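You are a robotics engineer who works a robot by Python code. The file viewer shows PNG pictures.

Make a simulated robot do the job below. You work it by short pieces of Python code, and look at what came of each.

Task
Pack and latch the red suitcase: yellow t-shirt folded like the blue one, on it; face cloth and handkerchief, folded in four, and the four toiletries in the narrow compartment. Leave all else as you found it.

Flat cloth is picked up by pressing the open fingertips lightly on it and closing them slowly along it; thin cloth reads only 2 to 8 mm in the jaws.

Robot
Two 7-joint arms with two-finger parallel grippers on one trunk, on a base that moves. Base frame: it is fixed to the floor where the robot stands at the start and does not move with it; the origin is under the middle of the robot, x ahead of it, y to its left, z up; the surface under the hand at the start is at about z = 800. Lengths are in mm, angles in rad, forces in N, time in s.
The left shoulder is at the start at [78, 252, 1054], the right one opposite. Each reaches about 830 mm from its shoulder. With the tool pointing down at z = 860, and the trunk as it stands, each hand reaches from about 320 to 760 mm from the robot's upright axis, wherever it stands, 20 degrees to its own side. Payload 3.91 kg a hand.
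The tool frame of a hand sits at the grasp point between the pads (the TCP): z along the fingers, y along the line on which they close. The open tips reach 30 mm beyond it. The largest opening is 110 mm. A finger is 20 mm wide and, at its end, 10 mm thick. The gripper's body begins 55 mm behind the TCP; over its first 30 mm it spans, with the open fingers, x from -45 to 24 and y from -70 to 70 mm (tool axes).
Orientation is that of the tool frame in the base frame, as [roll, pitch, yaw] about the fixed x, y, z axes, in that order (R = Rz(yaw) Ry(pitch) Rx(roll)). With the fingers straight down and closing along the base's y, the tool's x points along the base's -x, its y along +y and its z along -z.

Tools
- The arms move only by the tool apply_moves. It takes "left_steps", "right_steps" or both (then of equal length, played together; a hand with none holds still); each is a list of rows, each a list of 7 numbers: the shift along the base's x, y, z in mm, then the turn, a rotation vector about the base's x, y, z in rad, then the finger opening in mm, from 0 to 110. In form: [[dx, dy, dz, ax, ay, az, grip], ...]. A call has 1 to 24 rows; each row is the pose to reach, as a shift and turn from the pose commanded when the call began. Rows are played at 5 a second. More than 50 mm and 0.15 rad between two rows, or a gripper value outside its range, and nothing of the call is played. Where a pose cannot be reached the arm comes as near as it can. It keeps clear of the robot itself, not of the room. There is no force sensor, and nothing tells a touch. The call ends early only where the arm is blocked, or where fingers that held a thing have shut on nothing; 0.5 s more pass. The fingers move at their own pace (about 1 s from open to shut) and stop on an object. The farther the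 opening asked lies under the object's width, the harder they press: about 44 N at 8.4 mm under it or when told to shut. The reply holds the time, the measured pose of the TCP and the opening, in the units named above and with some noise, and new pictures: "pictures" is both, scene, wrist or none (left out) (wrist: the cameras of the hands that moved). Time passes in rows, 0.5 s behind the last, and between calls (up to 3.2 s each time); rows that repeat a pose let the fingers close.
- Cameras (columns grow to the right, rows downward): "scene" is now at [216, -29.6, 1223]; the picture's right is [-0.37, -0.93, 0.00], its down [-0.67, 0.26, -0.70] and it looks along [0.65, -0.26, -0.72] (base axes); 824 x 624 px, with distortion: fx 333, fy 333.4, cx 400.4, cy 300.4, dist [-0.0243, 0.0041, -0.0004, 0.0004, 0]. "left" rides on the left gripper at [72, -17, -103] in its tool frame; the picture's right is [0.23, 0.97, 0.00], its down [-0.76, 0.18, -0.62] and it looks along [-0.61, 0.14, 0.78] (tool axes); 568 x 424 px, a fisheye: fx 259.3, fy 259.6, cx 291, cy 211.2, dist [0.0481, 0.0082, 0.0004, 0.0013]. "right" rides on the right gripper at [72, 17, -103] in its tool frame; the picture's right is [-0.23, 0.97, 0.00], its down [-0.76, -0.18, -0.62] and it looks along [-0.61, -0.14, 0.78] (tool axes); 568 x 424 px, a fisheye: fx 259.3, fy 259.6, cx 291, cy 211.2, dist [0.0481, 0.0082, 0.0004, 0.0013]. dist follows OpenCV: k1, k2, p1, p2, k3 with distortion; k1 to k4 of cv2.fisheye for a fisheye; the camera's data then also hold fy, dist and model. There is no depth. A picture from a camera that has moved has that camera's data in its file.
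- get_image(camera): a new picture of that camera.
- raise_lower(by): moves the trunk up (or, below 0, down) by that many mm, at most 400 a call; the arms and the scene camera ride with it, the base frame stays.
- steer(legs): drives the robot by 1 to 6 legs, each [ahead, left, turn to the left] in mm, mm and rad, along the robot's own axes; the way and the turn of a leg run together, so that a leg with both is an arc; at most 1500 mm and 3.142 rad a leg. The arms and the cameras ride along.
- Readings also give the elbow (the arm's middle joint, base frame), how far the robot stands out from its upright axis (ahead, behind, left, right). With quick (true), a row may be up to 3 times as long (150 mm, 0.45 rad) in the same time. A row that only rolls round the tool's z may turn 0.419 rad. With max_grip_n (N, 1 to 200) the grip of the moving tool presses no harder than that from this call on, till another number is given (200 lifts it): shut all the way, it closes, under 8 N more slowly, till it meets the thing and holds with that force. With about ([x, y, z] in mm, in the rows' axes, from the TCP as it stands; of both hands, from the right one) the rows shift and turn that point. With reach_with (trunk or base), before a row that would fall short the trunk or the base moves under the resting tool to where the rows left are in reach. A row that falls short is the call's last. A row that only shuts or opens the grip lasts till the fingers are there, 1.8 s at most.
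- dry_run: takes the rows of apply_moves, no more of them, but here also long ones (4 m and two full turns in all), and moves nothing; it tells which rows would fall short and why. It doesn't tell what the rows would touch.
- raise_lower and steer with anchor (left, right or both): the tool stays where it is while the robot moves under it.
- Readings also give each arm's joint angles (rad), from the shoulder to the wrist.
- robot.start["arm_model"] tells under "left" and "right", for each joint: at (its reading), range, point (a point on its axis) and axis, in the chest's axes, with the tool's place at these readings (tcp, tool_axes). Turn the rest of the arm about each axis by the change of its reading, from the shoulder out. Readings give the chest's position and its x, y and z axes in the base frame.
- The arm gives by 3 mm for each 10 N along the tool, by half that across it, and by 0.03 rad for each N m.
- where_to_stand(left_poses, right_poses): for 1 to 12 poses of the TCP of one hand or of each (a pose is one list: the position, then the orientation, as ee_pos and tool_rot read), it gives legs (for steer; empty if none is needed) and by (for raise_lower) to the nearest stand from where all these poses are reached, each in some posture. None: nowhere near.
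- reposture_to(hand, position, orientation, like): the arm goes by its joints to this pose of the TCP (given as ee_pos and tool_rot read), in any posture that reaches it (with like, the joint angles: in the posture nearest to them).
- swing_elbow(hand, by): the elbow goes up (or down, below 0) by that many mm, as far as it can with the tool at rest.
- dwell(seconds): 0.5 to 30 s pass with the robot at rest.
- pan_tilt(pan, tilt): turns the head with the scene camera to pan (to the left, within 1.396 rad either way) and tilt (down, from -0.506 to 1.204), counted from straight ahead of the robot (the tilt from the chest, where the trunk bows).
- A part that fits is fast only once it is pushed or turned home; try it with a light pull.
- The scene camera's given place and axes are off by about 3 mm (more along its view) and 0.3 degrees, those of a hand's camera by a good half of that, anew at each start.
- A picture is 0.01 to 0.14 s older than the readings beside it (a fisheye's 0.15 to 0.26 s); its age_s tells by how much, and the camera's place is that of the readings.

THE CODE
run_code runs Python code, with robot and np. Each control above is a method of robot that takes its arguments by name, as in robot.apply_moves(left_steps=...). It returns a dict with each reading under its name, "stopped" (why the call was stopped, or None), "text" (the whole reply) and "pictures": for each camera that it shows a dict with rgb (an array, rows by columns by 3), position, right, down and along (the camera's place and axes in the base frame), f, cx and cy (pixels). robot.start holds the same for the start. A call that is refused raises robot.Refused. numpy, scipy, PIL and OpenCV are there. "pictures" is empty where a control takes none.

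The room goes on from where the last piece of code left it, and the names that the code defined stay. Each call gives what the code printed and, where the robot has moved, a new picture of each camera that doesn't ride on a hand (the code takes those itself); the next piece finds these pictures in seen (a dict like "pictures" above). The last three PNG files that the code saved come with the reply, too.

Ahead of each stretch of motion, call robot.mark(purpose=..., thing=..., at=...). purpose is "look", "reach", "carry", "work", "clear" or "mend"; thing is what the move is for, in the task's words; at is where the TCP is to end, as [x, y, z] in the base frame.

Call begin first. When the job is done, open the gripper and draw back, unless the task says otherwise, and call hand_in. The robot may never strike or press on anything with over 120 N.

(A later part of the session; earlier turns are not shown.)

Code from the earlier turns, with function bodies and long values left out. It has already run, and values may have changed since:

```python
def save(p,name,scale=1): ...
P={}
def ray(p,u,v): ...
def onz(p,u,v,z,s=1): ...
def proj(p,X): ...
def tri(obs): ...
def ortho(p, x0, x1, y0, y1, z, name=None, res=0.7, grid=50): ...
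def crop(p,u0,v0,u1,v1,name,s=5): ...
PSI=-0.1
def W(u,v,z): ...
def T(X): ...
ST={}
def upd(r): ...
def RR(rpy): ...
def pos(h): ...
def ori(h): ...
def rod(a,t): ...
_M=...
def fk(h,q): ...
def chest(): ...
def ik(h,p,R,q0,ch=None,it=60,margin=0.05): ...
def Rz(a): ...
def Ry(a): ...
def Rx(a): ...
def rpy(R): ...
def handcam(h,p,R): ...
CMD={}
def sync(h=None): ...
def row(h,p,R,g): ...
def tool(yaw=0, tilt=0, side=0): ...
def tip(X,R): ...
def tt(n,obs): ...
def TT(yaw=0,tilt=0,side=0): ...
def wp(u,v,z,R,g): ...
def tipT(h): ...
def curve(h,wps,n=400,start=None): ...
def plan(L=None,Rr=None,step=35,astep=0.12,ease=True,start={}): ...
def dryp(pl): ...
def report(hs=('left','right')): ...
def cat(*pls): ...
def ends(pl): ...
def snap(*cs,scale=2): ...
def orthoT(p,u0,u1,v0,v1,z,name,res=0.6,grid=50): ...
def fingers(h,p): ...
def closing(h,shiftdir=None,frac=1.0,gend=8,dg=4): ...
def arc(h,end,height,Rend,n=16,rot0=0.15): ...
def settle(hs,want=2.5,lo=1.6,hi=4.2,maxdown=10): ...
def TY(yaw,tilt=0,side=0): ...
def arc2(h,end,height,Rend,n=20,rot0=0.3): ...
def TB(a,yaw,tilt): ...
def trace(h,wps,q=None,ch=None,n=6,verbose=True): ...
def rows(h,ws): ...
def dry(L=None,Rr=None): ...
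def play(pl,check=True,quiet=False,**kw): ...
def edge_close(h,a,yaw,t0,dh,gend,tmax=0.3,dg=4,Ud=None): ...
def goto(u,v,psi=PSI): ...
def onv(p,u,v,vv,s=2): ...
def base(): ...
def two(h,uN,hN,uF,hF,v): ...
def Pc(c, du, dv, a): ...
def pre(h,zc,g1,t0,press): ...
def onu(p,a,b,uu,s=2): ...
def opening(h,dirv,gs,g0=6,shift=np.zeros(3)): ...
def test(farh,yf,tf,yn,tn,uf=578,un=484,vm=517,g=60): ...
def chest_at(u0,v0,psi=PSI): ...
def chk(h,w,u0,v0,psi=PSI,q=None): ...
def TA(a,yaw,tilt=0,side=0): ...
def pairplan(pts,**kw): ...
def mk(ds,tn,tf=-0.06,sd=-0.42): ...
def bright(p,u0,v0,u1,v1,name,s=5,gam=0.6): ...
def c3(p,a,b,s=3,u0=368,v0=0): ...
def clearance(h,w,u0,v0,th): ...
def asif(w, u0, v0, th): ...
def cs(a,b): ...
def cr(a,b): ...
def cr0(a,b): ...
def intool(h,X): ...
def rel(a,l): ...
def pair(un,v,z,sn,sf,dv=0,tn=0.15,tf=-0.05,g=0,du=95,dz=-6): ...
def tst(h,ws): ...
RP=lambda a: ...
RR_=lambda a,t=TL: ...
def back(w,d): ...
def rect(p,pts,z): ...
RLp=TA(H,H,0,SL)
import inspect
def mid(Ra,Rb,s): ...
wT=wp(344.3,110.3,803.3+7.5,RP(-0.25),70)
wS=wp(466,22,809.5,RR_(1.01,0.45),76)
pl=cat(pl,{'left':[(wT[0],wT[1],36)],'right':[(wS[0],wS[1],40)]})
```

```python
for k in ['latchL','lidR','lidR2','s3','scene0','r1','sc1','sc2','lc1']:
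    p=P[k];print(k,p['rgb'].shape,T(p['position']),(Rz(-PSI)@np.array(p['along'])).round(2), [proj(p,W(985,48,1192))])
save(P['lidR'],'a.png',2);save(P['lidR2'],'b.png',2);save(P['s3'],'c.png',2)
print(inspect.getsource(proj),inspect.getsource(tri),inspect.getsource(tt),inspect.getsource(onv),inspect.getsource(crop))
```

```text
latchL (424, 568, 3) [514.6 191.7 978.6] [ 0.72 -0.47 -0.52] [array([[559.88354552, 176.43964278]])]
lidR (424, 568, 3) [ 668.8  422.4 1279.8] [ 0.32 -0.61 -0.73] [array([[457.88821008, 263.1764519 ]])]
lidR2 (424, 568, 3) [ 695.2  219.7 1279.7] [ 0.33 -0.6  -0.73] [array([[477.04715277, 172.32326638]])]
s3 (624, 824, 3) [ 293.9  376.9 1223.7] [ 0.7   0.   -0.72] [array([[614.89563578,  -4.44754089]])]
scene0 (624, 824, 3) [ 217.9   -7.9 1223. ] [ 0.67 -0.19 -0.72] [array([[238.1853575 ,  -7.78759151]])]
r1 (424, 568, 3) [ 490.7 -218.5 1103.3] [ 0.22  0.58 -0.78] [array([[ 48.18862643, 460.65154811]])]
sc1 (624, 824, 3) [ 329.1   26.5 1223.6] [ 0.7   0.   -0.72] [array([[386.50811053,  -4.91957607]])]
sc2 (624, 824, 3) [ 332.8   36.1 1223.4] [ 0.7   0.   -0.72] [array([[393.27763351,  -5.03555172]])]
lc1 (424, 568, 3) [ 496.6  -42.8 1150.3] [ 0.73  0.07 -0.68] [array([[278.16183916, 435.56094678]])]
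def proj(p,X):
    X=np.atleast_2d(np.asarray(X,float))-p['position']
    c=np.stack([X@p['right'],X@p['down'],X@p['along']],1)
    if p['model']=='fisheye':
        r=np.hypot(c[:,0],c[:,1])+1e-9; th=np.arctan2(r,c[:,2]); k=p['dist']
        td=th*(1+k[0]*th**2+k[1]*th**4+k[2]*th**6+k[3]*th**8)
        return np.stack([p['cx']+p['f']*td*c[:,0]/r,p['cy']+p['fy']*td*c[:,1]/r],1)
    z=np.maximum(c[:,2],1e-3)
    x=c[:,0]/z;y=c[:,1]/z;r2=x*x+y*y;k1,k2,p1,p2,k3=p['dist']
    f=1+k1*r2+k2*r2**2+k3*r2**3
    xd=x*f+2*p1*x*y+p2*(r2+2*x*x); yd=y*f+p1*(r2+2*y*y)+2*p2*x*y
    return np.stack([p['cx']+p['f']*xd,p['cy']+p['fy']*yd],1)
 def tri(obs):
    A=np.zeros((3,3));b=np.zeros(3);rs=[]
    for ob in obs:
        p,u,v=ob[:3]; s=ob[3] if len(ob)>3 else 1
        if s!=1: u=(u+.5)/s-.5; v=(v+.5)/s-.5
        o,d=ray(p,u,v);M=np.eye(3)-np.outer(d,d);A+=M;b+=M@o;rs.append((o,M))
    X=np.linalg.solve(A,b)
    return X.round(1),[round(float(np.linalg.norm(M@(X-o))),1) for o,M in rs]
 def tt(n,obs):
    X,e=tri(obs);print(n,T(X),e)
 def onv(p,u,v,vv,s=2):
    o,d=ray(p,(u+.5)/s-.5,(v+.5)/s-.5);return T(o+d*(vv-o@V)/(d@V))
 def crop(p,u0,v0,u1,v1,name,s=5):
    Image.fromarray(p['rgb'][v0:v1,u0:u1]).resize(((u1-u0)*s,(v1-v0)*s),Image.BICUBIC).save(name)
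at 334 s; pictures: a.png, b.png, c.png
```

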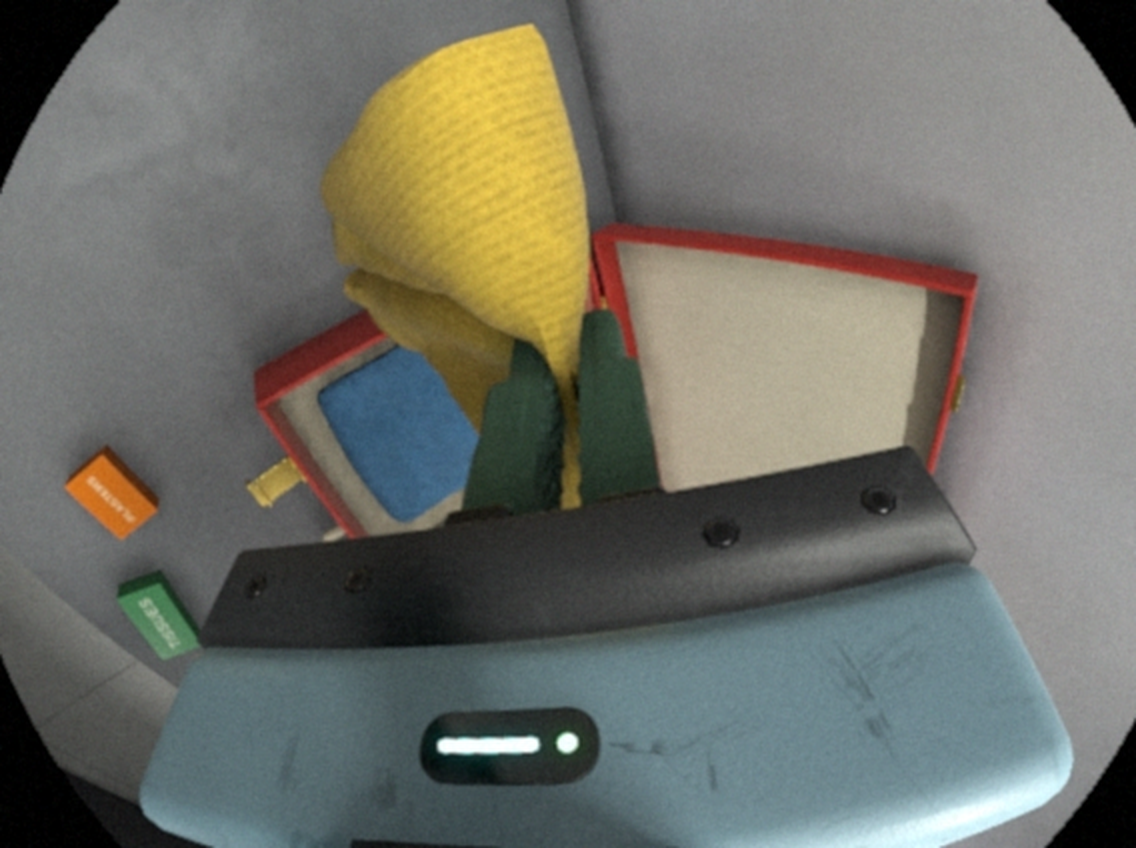

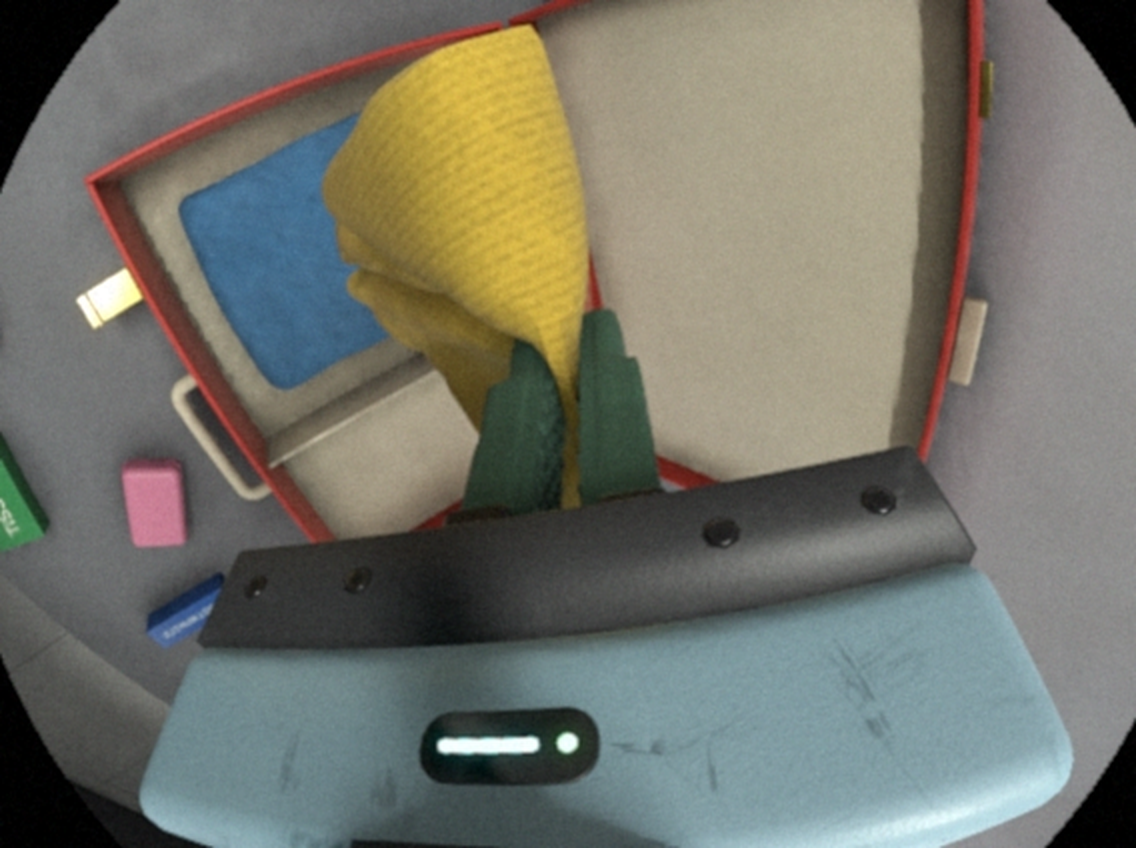

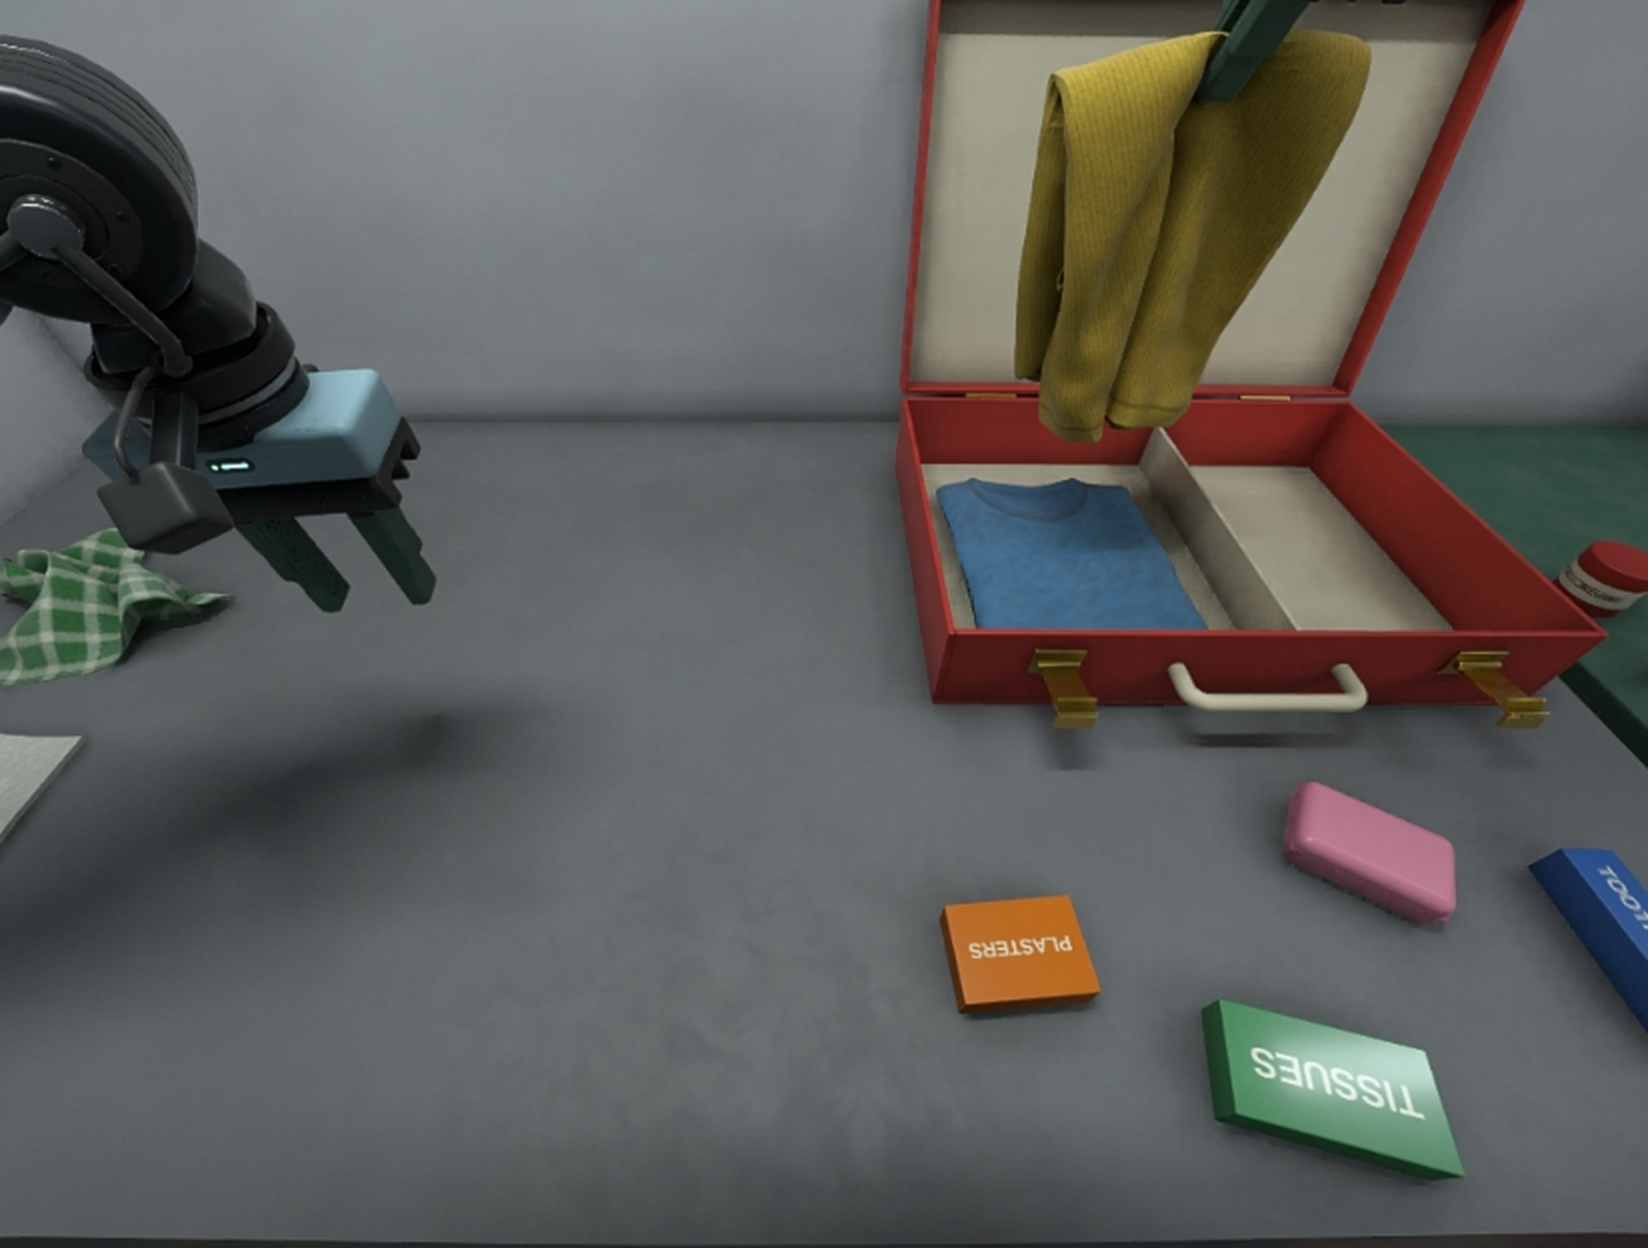

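```python
X=W(982,48,1200)
for k,p in P.items():
    try:
        uv=proj(p,X)[0];d=X-p['position']
        if 10<uv[0]<p['rgb'].shape[1]-10 and 5<uv[1]<p['rgb'].shape[0]-5 and d@np.array(p['along'])>0: print(k,uv.round(),T(p['position']).round(),np.linalg.norm(d).round())
    except Exception as e: print(k,e)
bright(P['lidR2'],440,10,530,230,'a.png',6,0.8)
```

```text
l_9 [ 32. 313.] [310. 598. 924.] 911.0
r_10 [ 54. 355.] [579. 647. 904.] 780.0
r_50 [461. 267.] [ 669.  422. 1280.] 495.0
lidR [461. 267.] [ 669.  422. 1280.] 495.0
r_52 [482. 176.] [ 695.  220. 1280.] 344.0
lidR2 [482. 176.] [ 695.  220. 1280.] 344.0
r_58 [552. 184.] [ 480.  200. 1046.] 546.0
l_113 [ 43. 358.] [ 440.  436. 1150.] 668.0
l_161 [ 43. 362.] [ 434.  436. 1154.] 673.0
at 334 s; pictures: a.png
```

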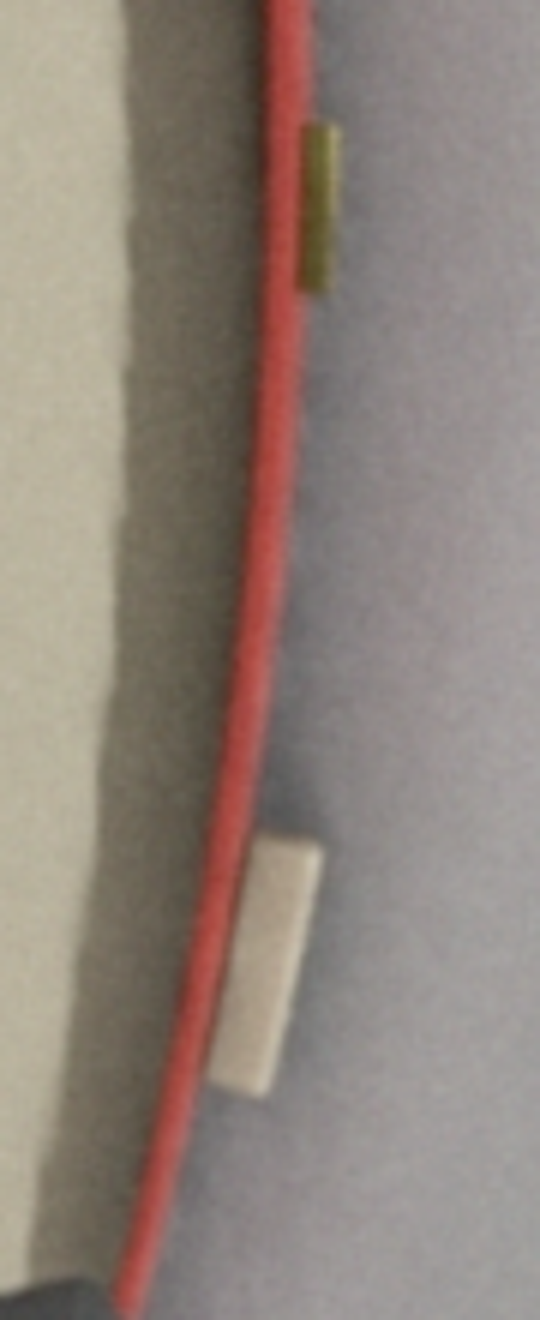

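```python
for k in ['trunk travel left (down, up)','stands out','chest position','chest axes','robot x, y, heading']: print(k,ST[k])
am=robot.start['arm_model']
for j in (am['right']['joints'] if 'joints' in am['right'] else am['right']): print(j)
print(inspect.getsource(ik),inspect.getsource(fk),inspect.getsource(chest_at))
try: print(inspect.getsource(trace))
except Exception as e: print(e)
p=P['lidR2']
def px(x,y): return ((x/6+440)*2,(y/6+10)*2)
for nm,(x,y) in dict(tabTL=(320,848),tabTR=(265,1098),tabBL=(255,835),tabBR=(208,1082),catchL=(335,122),catchR=(325,293)).items():
    print(nm,[onu(p,*px(x,y),uu) for uu in (980,990)])
```

```text
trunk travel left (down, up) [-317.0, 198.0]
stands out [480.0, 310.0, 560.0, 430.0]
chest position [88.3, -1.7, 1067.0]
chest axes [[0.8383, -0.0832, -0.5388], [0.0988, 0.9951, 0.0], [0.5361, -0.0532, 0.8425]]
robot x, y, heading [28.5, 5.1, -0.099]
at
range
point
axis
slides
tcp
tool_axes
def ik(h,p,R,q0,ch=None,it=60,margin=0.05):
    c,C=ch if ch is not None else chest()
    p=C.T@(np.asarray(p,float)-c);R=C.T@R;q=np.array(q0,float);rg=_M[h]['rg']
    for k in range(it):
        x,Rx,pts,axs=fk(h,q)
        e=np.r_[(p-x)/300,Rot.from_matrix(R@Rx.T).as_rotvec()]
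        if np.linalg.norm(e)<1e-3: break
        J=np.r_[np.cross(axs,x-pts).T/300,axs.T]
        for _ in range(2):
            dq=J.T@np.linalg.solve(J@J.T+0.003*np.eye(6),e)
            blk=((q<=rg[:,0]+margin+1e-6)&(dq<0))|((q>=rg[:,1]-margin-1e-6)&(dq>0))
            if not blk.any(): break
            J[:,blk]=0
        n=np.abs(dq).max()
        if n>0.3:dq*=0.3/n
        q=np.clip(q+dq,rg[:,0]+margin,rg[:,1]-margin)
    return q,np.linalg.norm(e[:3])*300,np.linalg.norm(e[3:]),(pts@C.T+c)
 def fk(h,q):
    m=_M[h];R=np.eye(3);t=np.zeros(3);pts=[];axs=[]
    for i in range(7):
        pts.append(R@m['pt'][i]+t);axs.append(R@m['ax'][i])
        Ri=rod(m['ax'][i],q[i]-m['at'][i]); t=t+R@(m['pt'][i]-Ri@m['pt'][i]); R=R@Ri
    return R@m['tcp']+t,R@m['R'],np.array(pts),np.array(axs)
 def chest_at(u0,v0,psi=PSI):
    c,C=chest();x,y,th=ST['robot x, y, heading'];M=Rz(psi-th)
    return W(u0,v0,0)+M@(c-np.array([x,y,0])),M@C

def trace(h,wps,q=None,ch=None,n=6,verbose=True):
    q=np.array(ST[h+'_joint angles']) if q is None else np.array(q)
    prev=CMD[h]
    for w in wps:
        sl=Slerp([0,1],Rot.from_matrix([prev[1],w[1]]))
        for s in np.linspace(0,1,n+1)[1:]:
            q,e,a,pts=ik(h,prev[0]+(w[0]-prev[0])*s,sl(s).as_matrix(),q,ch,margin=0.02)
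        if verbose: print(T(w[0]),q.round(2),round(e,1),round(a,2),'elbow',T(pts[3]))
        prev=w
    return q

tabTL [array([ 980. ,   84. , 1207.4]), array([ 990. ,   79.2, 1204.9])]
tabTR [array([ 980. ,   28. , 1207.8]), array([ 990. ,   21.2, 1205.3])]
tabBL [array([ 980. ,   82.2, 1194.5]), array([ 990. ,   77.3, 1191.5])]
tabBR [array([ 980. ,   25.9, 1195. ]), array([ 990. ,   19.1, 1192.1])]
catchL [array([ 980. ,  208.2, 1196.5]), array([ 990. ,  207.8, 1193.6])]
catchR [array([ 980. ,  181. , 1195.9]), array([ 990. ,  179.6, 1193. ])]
at 334 s; pictures: none, as the robot has not moved
```

```python
print(_M['right']['rg'].round(2),_M['left']['rg'].round(2))
HU,HZ=912,888
def lidw(ang,dip,g=40,r=322,v=50,off=0):   # ang: angle of the tab from the closed direction; dip of the fingers below level
    a=np.radians(ang);return wp(HU-r*np.cos(a),v,HZ+r*np.sin(a),RR_(0,np.radians(90-dip)),g)
angs=np.linspace(103,2.5,9)
for h,u0,v0,a,b in [('right',150,100,20,45),('right',160,105,20,50),('right',165,110,25,55),('left',190,100,15,20),('left',190,100,15,40)]:
    st=(u0,v0,0);q=np.array(ST[h+'_joint angles'])
    ws=[lidw(x,d) for x,d in zip(angs,np.linspace(a,b,9))]
    print(h,u0,v0,a,b)
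    q=np.array([2.2,0.3,-1.6,1.2,-1.6,1.5,-0.4] if h=='left' else [2.2,0.2,-1.6,1.2,1.6,-1.0,-2.0])
    for w in ws:
        q,e,aa,pts=ik(h,w[0],w[1],q,chest_at(u0,v0,PSI),it=200);print('   ',q.round(2),round(e,1),round(aa,2),T(pts[3]).round(),np.linalg.norm(pts[5]-pts[1]).round())
```

```text
[[-1.15  2.97]
 [-0.4   2.57]
 [-2.57  2.57]
 [ 0.03  2.51]
 [-2.86  2.86]
 [-2.01  2.01]
 [-3.    3.  ]] [[-1.15  2.97]
 [-0.4   2.57]
 [-2.57  2.57]
 [ 0.03  2.51]
 [-2.86  2.86]
 [-2.01  2.01]
 [-3.    3.  ]]
right 150 100 20 45
    [ 2.58 -0.03 -1.76  0.63  1.13 -0.89 -2.24] 0.1 0.0 [ 530. -113. 1192.] 627.0
    [ 2.7   0.16 -1.77  1.09  1.12 -1.07 -2.03] 0.1 0.0 [ 512. -175. 1229.] 578.0
    [ 2.79  0.27 -1.75  1.41  1.15 -1.22 -1.88] 0.1 0.0 [ 493. -213. 1250.] 526.0
    [ 2.84  0.35 -1.73  1.68  1.19 -1.34 -1.74] 0.1 0.0 [ 478. -238. 1260.] 473.0
    [ 2.86  0.39 -1.71  1.91  1.24 -1.43 -1.58] 0.1 0.0 [ 470. -252. 1263.] 420.0
    [ 2.85  0.4  -1.71  2.1   1.26 -1.49 -1.41] 0.1 0.0 [ 471. -256. 1260.] 370.0
    [ 2.8   0.38 -1.73  2.26  1.25 -1.52 -1.23] 0.1 0.0 [ 483. -248. 1249.] 328.0
    [ 2.71  0.32 -1.81  2.37  1.17 -1.53 -1.06] 0.1 0.0 [ 503. -231. 1227.] 299.0
    [ 2.59  0.26 -1.92  2.39  1.03 -1.53 -0.94] 0.1 0.0 [ 527. -213. 1191.] 290.0
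right 160 105 20 50
    [ 2.6   0.03 -1.77  0.76  1.1  -0.91 -2.17] 0.2 0.0 [ 538. -129. 1200.] 616.0
    [ 2.72  0.19 -1.76  1.15  1.12 -1.1  -2.01] 0.0 0.0 [ 519. -181. 1233.] 570.0
    [ 2.79  0.29 -1.74  1.44  1.17 -1.25 -1.89] 0.1 0.0 [ 500. -215. 1252.] 520.0
    [ 2.84  0.36 -1.71  1.69  1.24 -1.37 -1.76] 0.1 0.0 [ 485. -238. 1261.] 469.0
    [ 2.86  0.41 -1.69  1.91  1.29 -1.45 -1.61] 0.1 0.0 [ 477. -253. 1264.] 418.0
    [ 2.85  0.42 -1.68  2.1   1.33 -1.5  -1.44] 0.1 0.0 [ 478. -257. 1260.] 370.0
    [ 2.8   0.4  -1.7   2.26  1.33 -1.52 -1.27] 0.0 0.0 [ 490. -251. 1249.] 328.0
    [ 2.72  0.36 -1.77  2.36  1.26 -1.51 -1.11] 0.1 0.0 [ 510. -237. 1227.] 299.0
    [ 2.6   0.31 -1.88  2.4   1.13 -1.49 -1.  ] 0.1 0.0 [ 534. -221. 1191.] 290.0
right 165 110 25 55
    [ 2.61  0.01 -1.73  0.68  1.21 -0.97 -2.3 ] 0.0 0.0 [ 542. -116. 1202.] 624.0
    [ 2.72  0.18 -1.73  1.09  1.22 -1.15 -2.11] 0.0 0.0 [ 523. -172. 1234.] 578.0
    [ 2.79  0.29 -1.7   1.39  1.27 -1.29 -1.97] 0.1 0.0 [ 504. -208. 1252.] 530.0
    [ 2.84  0.37 -1.68  1.65  1.33 -1.4  -1.83] 0.1 0.0 [ 490. -234. 1261.] 480.0
    [ 2.86  0.42 -1.66  1.87  1.39 -1.47 -1.67] 0.1 0.0 [ 482. -250. 1262.] 429.0
    [ 2.84  0.44 -1.65  2.07  1.43 -1.51 -1.51] 0.0 0.0 [ 483. -258. 1258.] 380.0
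    [ 2.8   0.43 -1.68  2.23  1.42 -1.51 -1.34] 0.0 0.0 [ 493. -255. 1246.] 337.0
    [ 2.71  0.4  -1.74  2.34  1.35 -1.49 -1.18] 0.1 0.0 [ 512. -244. 1225.] 306.0
    [ 2.59  0.35 -1.85  2.38  1.22 -1.45 -1.07] 0.1 0.0 [ 535. -230. 1190.] 295.0
left 190 100 15 20
    [ 2.5  -0.17 -1.51  0.7  -2.42  1.04  1.08] 0.0 0.0 [ 569.  266. 1172.] 622.0
    [ 2.55 -0.01 -1.5   1.15 -2.42  1.29  1.25] 0.0 0.0 [ 571.  318. 1192.] 571.0
    [ 2.59  0.07 -1.48  1.46 -2.4   1.49  1.38] 0.1 0.0 [ 567.  345. 1203.] 518.0
    [ 2.6   0.11 -1.47  1.71 -2.38  1.67  1.52] 0.1 0.0 [ 565.  356. 1207.] 465.0
    [ 2.58  0.09 -1.46  1.93 -2.35  1.83  1.68] 0.1 0.0 [ 567.  353. 1203.] 415.0
    [ 2.57  0.04 -1.51  2.1  -2.32  1.96  1.87] 0.0 0.0 [ 570.  335. 1197.] 372.0
    [ 2.64 -0.05 -1.67  2.21 -2.22  1.95  2.17] 0.0 0.0 [ 558.  304. 1214.] 341.0
    [ 2.63 -0.18 -1.82  2.27 -2.2   1.96  2.42] 0.0 0.0 [ 554.  261. 1202.] 327.0
    [ 2.54 -0.31 -1.99  2.24 -2.26  1.96  2.58] 0.0 0.0 [ 556.  224. 1165.] 332.0
left 190 100 15 40
    [ 2.5  -0.17 -1.51  0.7  -2.42  1.04  1.08] 0.0 0.0 [ 569.  266. 1172.] 622.0
    [ 2.56 -0.02 -1.49  1.11 -2.38  1.3   1.21] 0.0 0.0 [ 569.  314. 1194.] 576.0
    [ 2.59  0.06 -1.45  1.39 -2.32  1.5   1.32] 0.1 0.0 [ 566.  340. 1206.] 529.0
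    [ 2.6   0.09 -1.41  1.63 -2.25  1.68  1.45] 0.1 0.0 [ 564.  352. 1209.] 483.0
    [ 2.58  0.09 -1.38  1.83 -2.18  1.82  1.6 ] 0.1 0.0 [ 567.  352. 1204.] 438.0
    [ 2.53  0.06 -1.38  2.   -2.13  1.93  1.77] 0.1 0.0 [ 574.  342. 1189.] 397.0
    [ 2.5   0.02 -1.46  2.13 -2.08  1.96  1.97] 0.0 0.0 [ 578.  327. 1176.] 364.0
    [ 2.42 -0.03 -1.56  2.2  -2.1   1.96  2.13] 0.2 0.0 [ 586.  310. 1148.] 343.0
    [ 2.31 -0.07 -1.71  2.22 -2.19  1.92  2.23] 0.1 0.0 [ 593.  298. 1109.] 339.0
at 334 s; pictures: none, as the robot has not moved
```

```python
print(robot.start['stands out'])
st=(158,112,0)
RS=RR_(0,0.45)
L=[wp(346,114,850,wT[1],36),wp(372,150,915,mid(wT[1],RLp,0.45),36),wp(400,175,935,mid(wT[1],RLp,0.9),36)]
Rr=[wp(466,16,850,wS[1],40),wp(505,-55,925,mid(wS[1],RS,0.5),40),wp(610,-150,935,RS,40)]
pl=plan(L,Rr,step=40,astep=0.13);print(len(pl['left']),dryp(pl))
for a,b in zip(pl['left'],pl['right']): print(T(a[0]+30*a[1][:,2]),T(b[0]+30*b[1][:,2]))
print(tst('right',[wp(740,-50,935,RS,40),wp(822,-50,817,RS,40)]))
print(tst('left',[wp(530,280,935,RLp,36),wp(670,-45,935,RLp,36),wp(680,-45,835,RLp,36)]))
```

```text
[500.0, 310.0, 440.0, 600.0]
15 left hand would fall short: row 4, 5, 6, 7, 8, 9, 10, 11, 12, 13, 14, 15 (row 4: joint 4 at its end (1 is at the shoulder); short by 11.0 mm and 0.105 rad; the last pose is in reach with the trunk moved by 150.0 mm; with reach_with the robot looks for a place from which the rows are in reach)
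[345.  111.7 831.7] [465.7  19.7 830.5]
[347.2 114.8 854.5] [466.9  14.1 855. ]
[350.2 118.4 864.4] [470.    7.7 866.8]
[354.1 124.2 876.3] [475.2  -2.5 881.4]
[358.3 131.  888. ] [481.4 -14.4 895.8]
[363.  138.4 899.5] [489.  -28.4 909.5]
[367.6 144.9 908.7] [496.9 -42.  919.5]
[372.2 150.2 915.2] [505.4 -55.6 925.1]
[376.4 154.4 919.8] [515.2 -68.4 927.6]
[380.9 158.8 924.2] [528.4 -82.4 930. ]
[385.3 163.  928.2] [544.2 -97.  931.9]
[389.6 166.9 931.3] [ 561.2 -111.5  933.4]
[394.  170.6 933.7] [ 580.8 -127.3  934.4]
[398.1 173.7 934.9] [ 600.7 -142.8  934.9]
[400. 175. 935.] [ 610. -150.  935.]
every row is in reach
left hand would fall short: row 2, 3, 4, 5, 6, 7, 8, 9, 10, 11, 12, 13, 14, 15, 17, 18, 19, 20, 21, 22, 23, 24 (row 2: joint 4 at its end (1 is at the shoulder); short by 7.0 mm and 0.052 rad; the last pose is in reach with the trunk moved by 150.0 mm; with reach_with the robot looks for a place from which the rows are in reach)
at 334 s; pictures: scene
```

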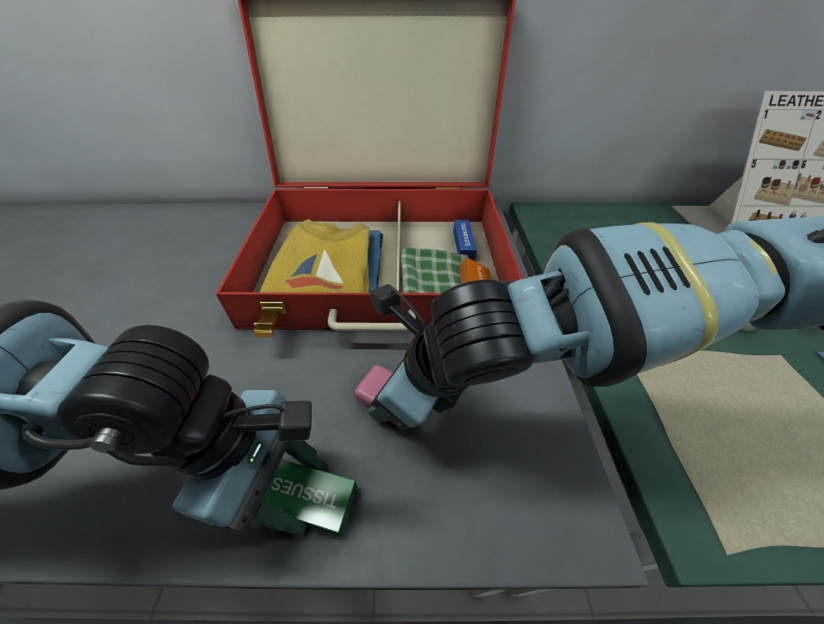

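```python
L=[wp(352,112,850,wT[1],36),wp(412,125,915,mid(wT[1],RLp,0.45),36),wp(480,130,935,RLp,36)]
pl=plan(L,Rr,step=40,astep=0.13);print(len(pl['left']),dryp(pl))
for a,b in zip(pl['left'],pl['right']): print(T(a[0]+30*a[1][:,2]),T(b[0]+30*b[1][:,2]),np.linalg.norm((a[0]-190*a[1][:,2])-(b[0]-190*b[1][:,2])).round())
for w in [wp(610,234,935,RLp,36),wp(670,-45,935,RLp,36),wp(680,-45,835,RLp,36)]: print(chk('left',w,158,112,q=[2.2,0.3,-1.6,1.8,-1.6,1.5,1.0]))
```

```text
17 every row is in reach
[347.2 110.9 831.1] [465.7  19.8 829.8] 263.0
[353.9 112.2 853.6] [466.7  14.6 854. ] 268.0
[360.  113.2 863.3] [469.6   8.5 865.5] 273.0
[368.3 115.1 874.5] [474.3  -0.9 879.3] 280.0
[378.2 117.5 886.2] [480.4 -12.5 893.6] 287.0
[388.8 120.1 897.4] [487.5 -25.7 907. ] 295.0
[399.7 122.6 907. ] [495.3 -39.3 917.8] 302.0
[409.6 124.6 913.7] [503.  -51.9 924.1] 307.0
[418.5 126.1 918. ] [510.9 -63.2 926.7] 308.0
[426.6 127.3 921.5] [519.9 -73.6 928.6] 309.0
[434.7 128.2 924.9] [530.5 -84.4 930.3] 309.0
[442.9 129.  927.9] [542.6 -95.6 931.8] 308.0
[451.7 129.6 930.6] [ 556.8 -107.8  933.1] 308.0
[459.9 129.9 932.7] [ 571.3 -119.7  934. ] 307.0
[468.2 130.1 934.2] [ 586.7 -131.9  934.6] 307.0
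[476.4 130.1 934.9] [ 602.8 -144.4  935. ] 306.0
[480. 130. 935.] [ 610. -150.  935.] 306.0
([2.39, 0.66, -1.55, 2.28, -1.73, 1.6, 1.62], np.float64(0.0), np.float64(0.0), [508.0, 542.0, 1127.0])
([2.37, -0.22, -1.58, 1.33, -1.76, 1.56, 1.55], np.float64(0.0), np.float64(0.0), [545.0, 262.0, 1130.0])
([2.2, -0.23, -1.7, 1.33, -1.91, 1.45, 1.6], np.float64(0.0), np.float64(0.0), [552.0, 259.0, 1070.0])
at 334 s; pictures: scene
```

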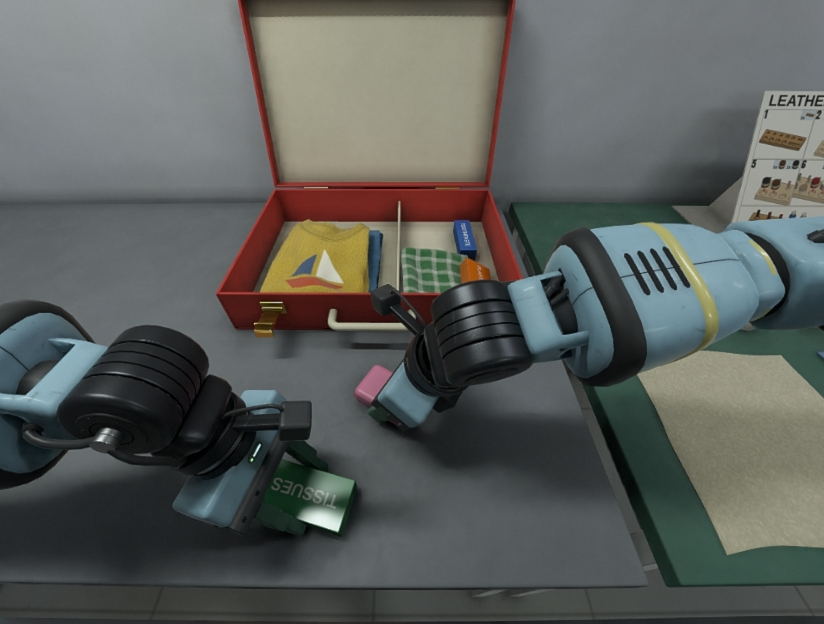

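```python
robot.mark(purpose='carry',thing='soap and tissues (toiletries)',at=wp(822,-50,817,RS,40)[0].round().tolist())
ok=play(pl)
snap('left','right')
```

```text
left tip [480.5 130.2 934.5] err [ 0.5  0.3 -0.5] [-0.004 -0.003 -0.001] gap 50.4 q [2.37, 0.66, -1.52, 2.28, -1.73, 1.62, 1.61]
right tip [ 610.8 -149.9  935.2] err [0.8 0.2 0.2] [-0.003  0.     0.   ] gap 54.6 q [2.48, 0.65, -1.76, 1.87, 1.41, -1.36, -1.9]
pic l_185
pic r_186
at 338 s; pictures: scene, left.png, right.png
```

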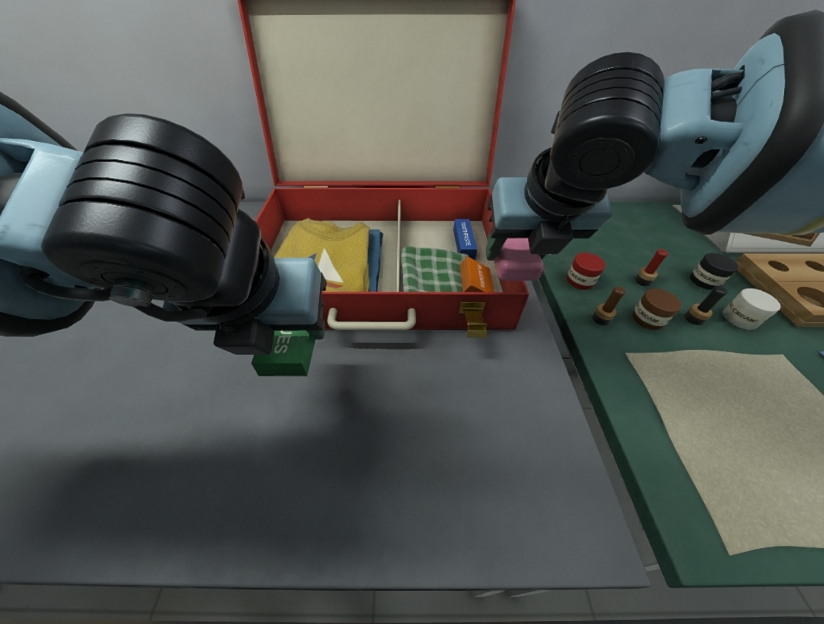

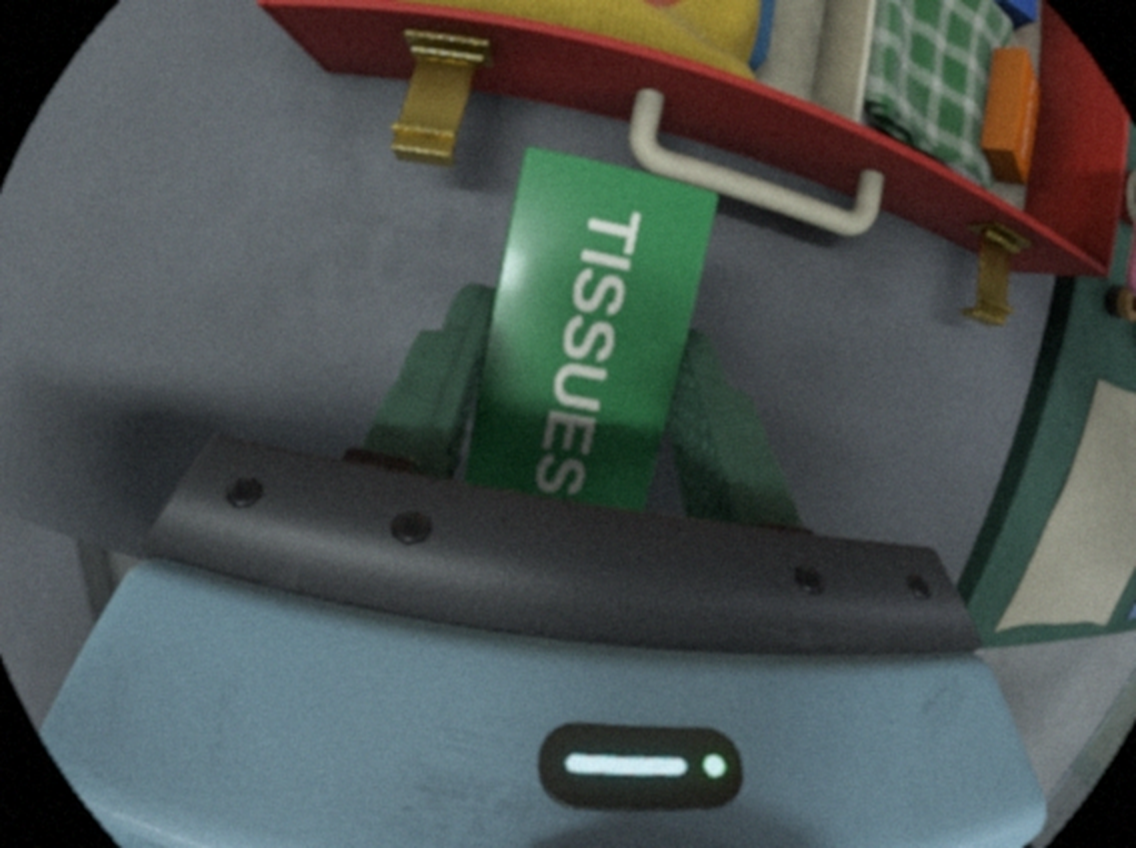

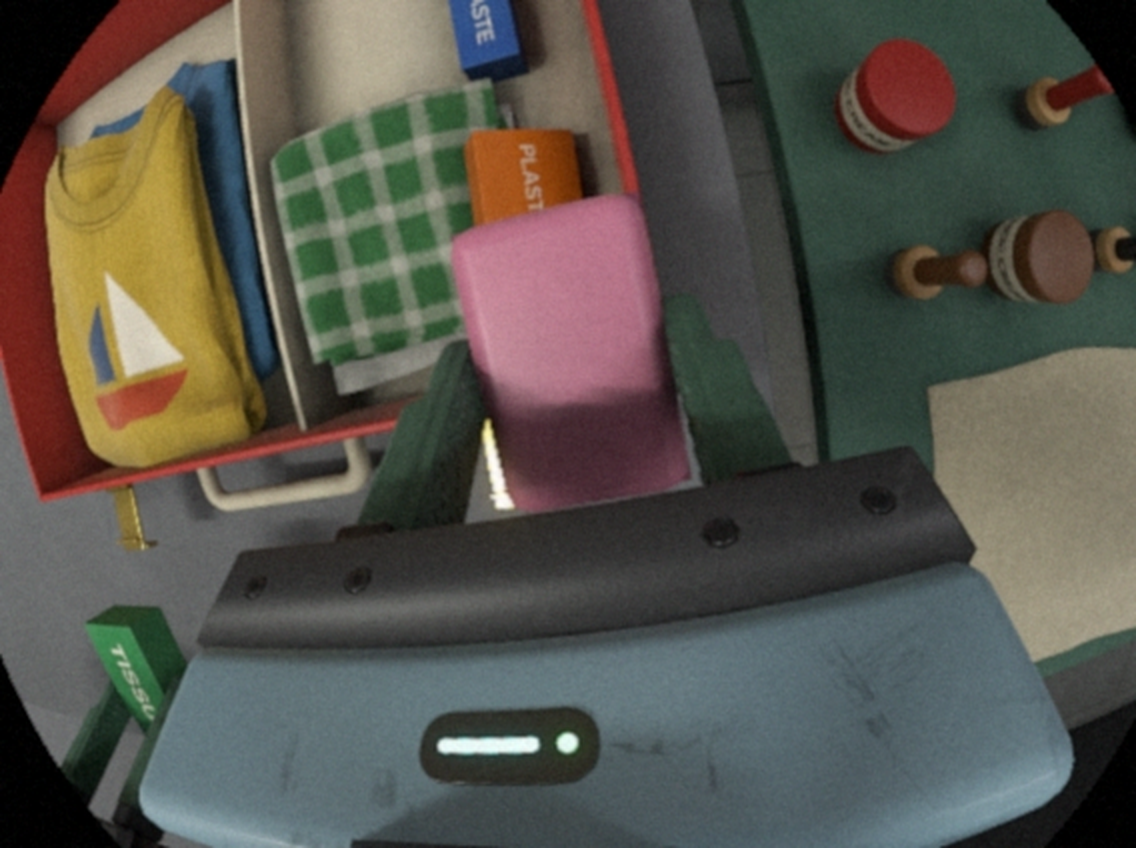

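```python
P['haspL_b']=P['l'];P['sc_far']=seen['scene']
r=robot.steer(legs=[[62,95,0],[66,10,0]]);upd(r);sync()
print('stopped',r['stopped'],'base',T([*ST['robot x, y, heading'][:2],0]),ST['robot x, y, heading'][2],'out',ST['stands out'],'t',ST['time']);report();print(CMD['left'][2],CMD['right'][2])
snap('left','right')
```

```text
stopped None base [156.8 112.    0. ] -0.1 out [610.0, 310.0, 490.0, 500.0] t 340.2
left tip [608.3 235.  934.9] err [0. 0. 0.] [0. 0. 0.] gap 50.4 q [2.37, 0.66, -1.51, 2.28, -1.73, 1.62, 1.61]
right tip [738.6 -45.  935.3] err [0. 0. 0.] [0. 0. 0.] gap 54.6 q [2.48, 0.65, -1.76, 1.87, 1.41, -1.36, -1.9]
36.0 40.0
pic l_187
pic r_188
at 340 s; pictures: scene, left.png, right.png
```

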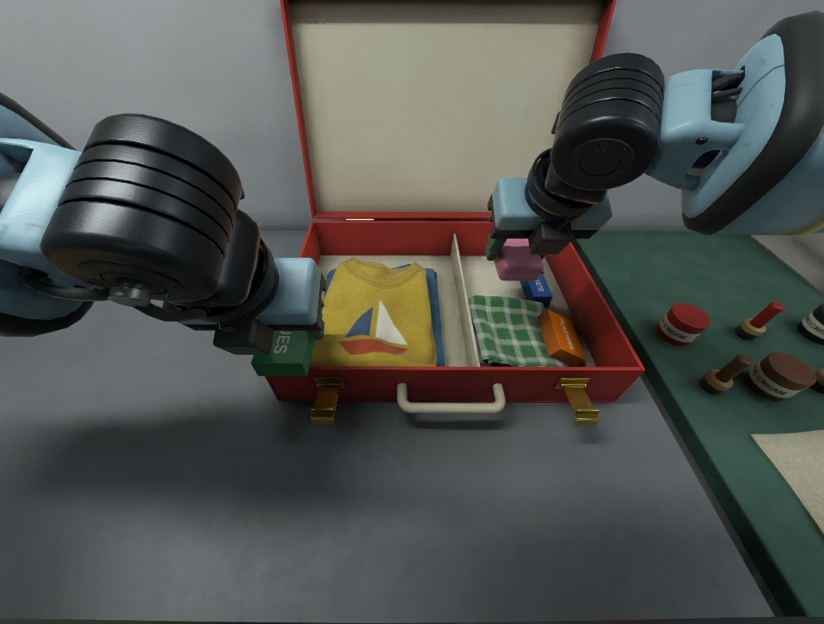

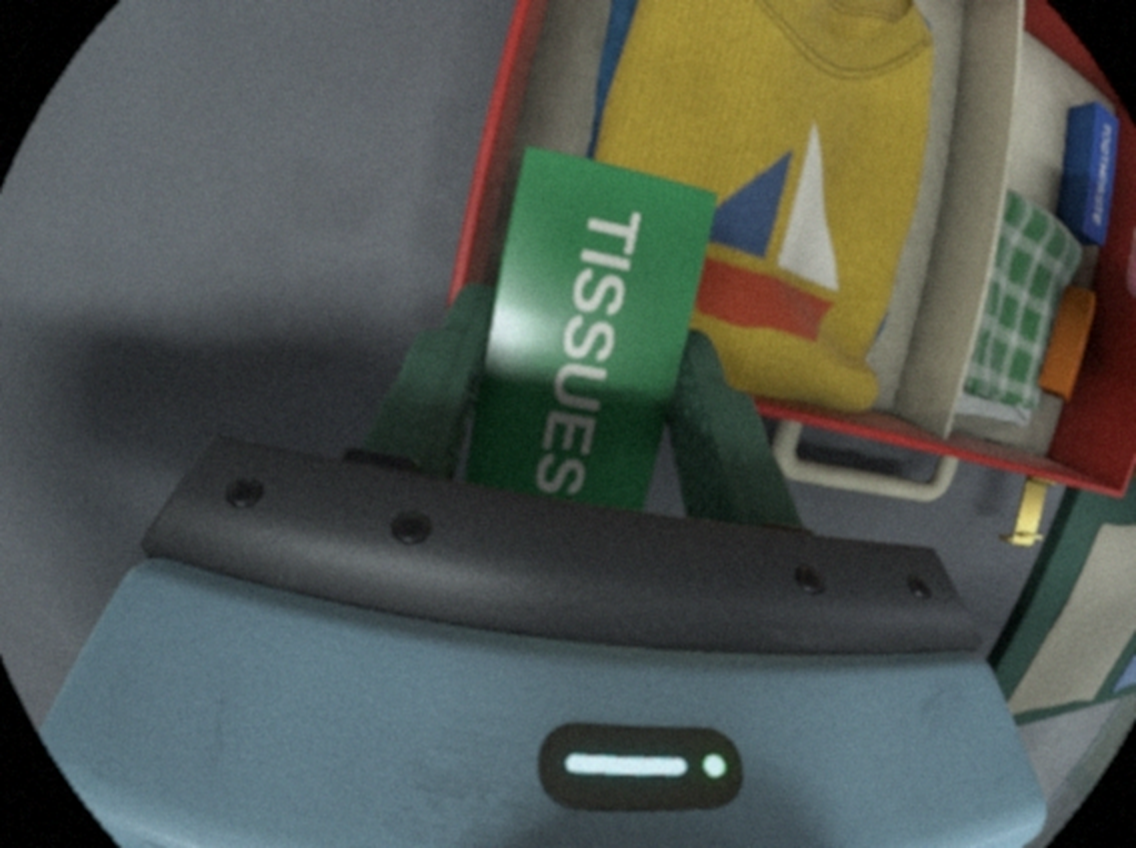

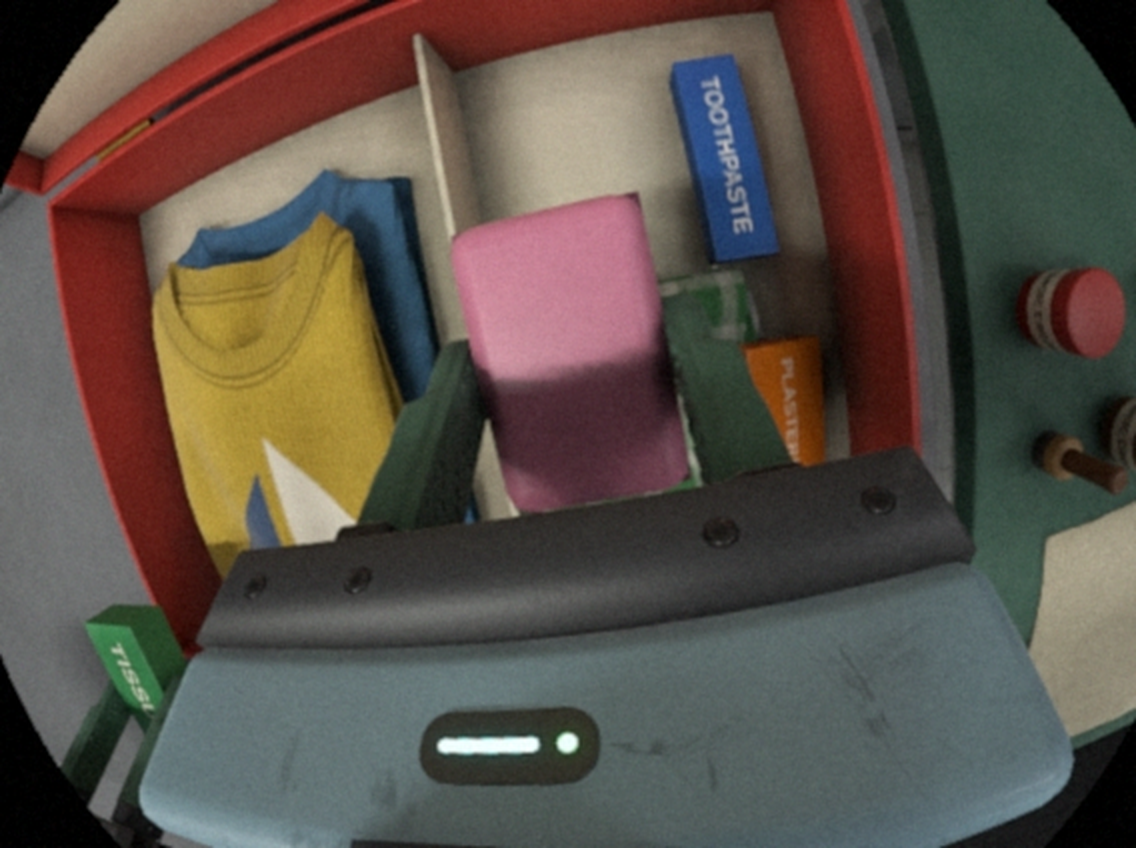

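```python
p=P['r'];P['hingeR']=p;P['sc_near']=seen['scene'];P['haspR_c']=P['l']
for nm,(x,y,z) in dict(div_far=(455,70,804),div_near=(482,222,804),tp_far=(672,64,826),tp_near=(712,262,826),corner=(773,12,804),cloth=(665,283,822),cloth2=(740,270,818),divtop=(418,36,855),divtop2=(456,232,855)).items():
    print(nm,T(onz(p,x,y,z,2)))
```

```text
div_far [901.2   9.1 804. ]
div_near [807.3  10.8 804. ]
tp_far [ 863.3 -105.8  826. ]
tp_near [ 758.7 -103.7  826. ]
corner [ 897.8 -174.1  804. ]
cloth [752.7 -79.  822. ]
cloth2 [ 752.7 -118.6  818. ]
divtop [898.4  11.5 855. ]
divtop2 [795.   10.8 855. ]
at 340 s; pictures: none, as the robot has not moved
```

```python
wSp=wp(825,-47,816,RS,40)
robot.mark(purpose='carry',thing='soap (toiletry)',at=wSp[0].round().tolist())
pl=plan(None,[wp(795,-47,895,RS,40),wp(822,-47,842,RS,40),wSp],step=32)
play(pl);snap('right')
```

```text
right tip [825.  -46.5 816.2] err [0.  0.5 0.2] [-0.003  0.     0.004] gap 54.6 q [2.25, 0.52, -1.84, 1.52, 1.26, -1.13, -2.03]
pic r_189
at 342 s; pictures: scene, right.png
```

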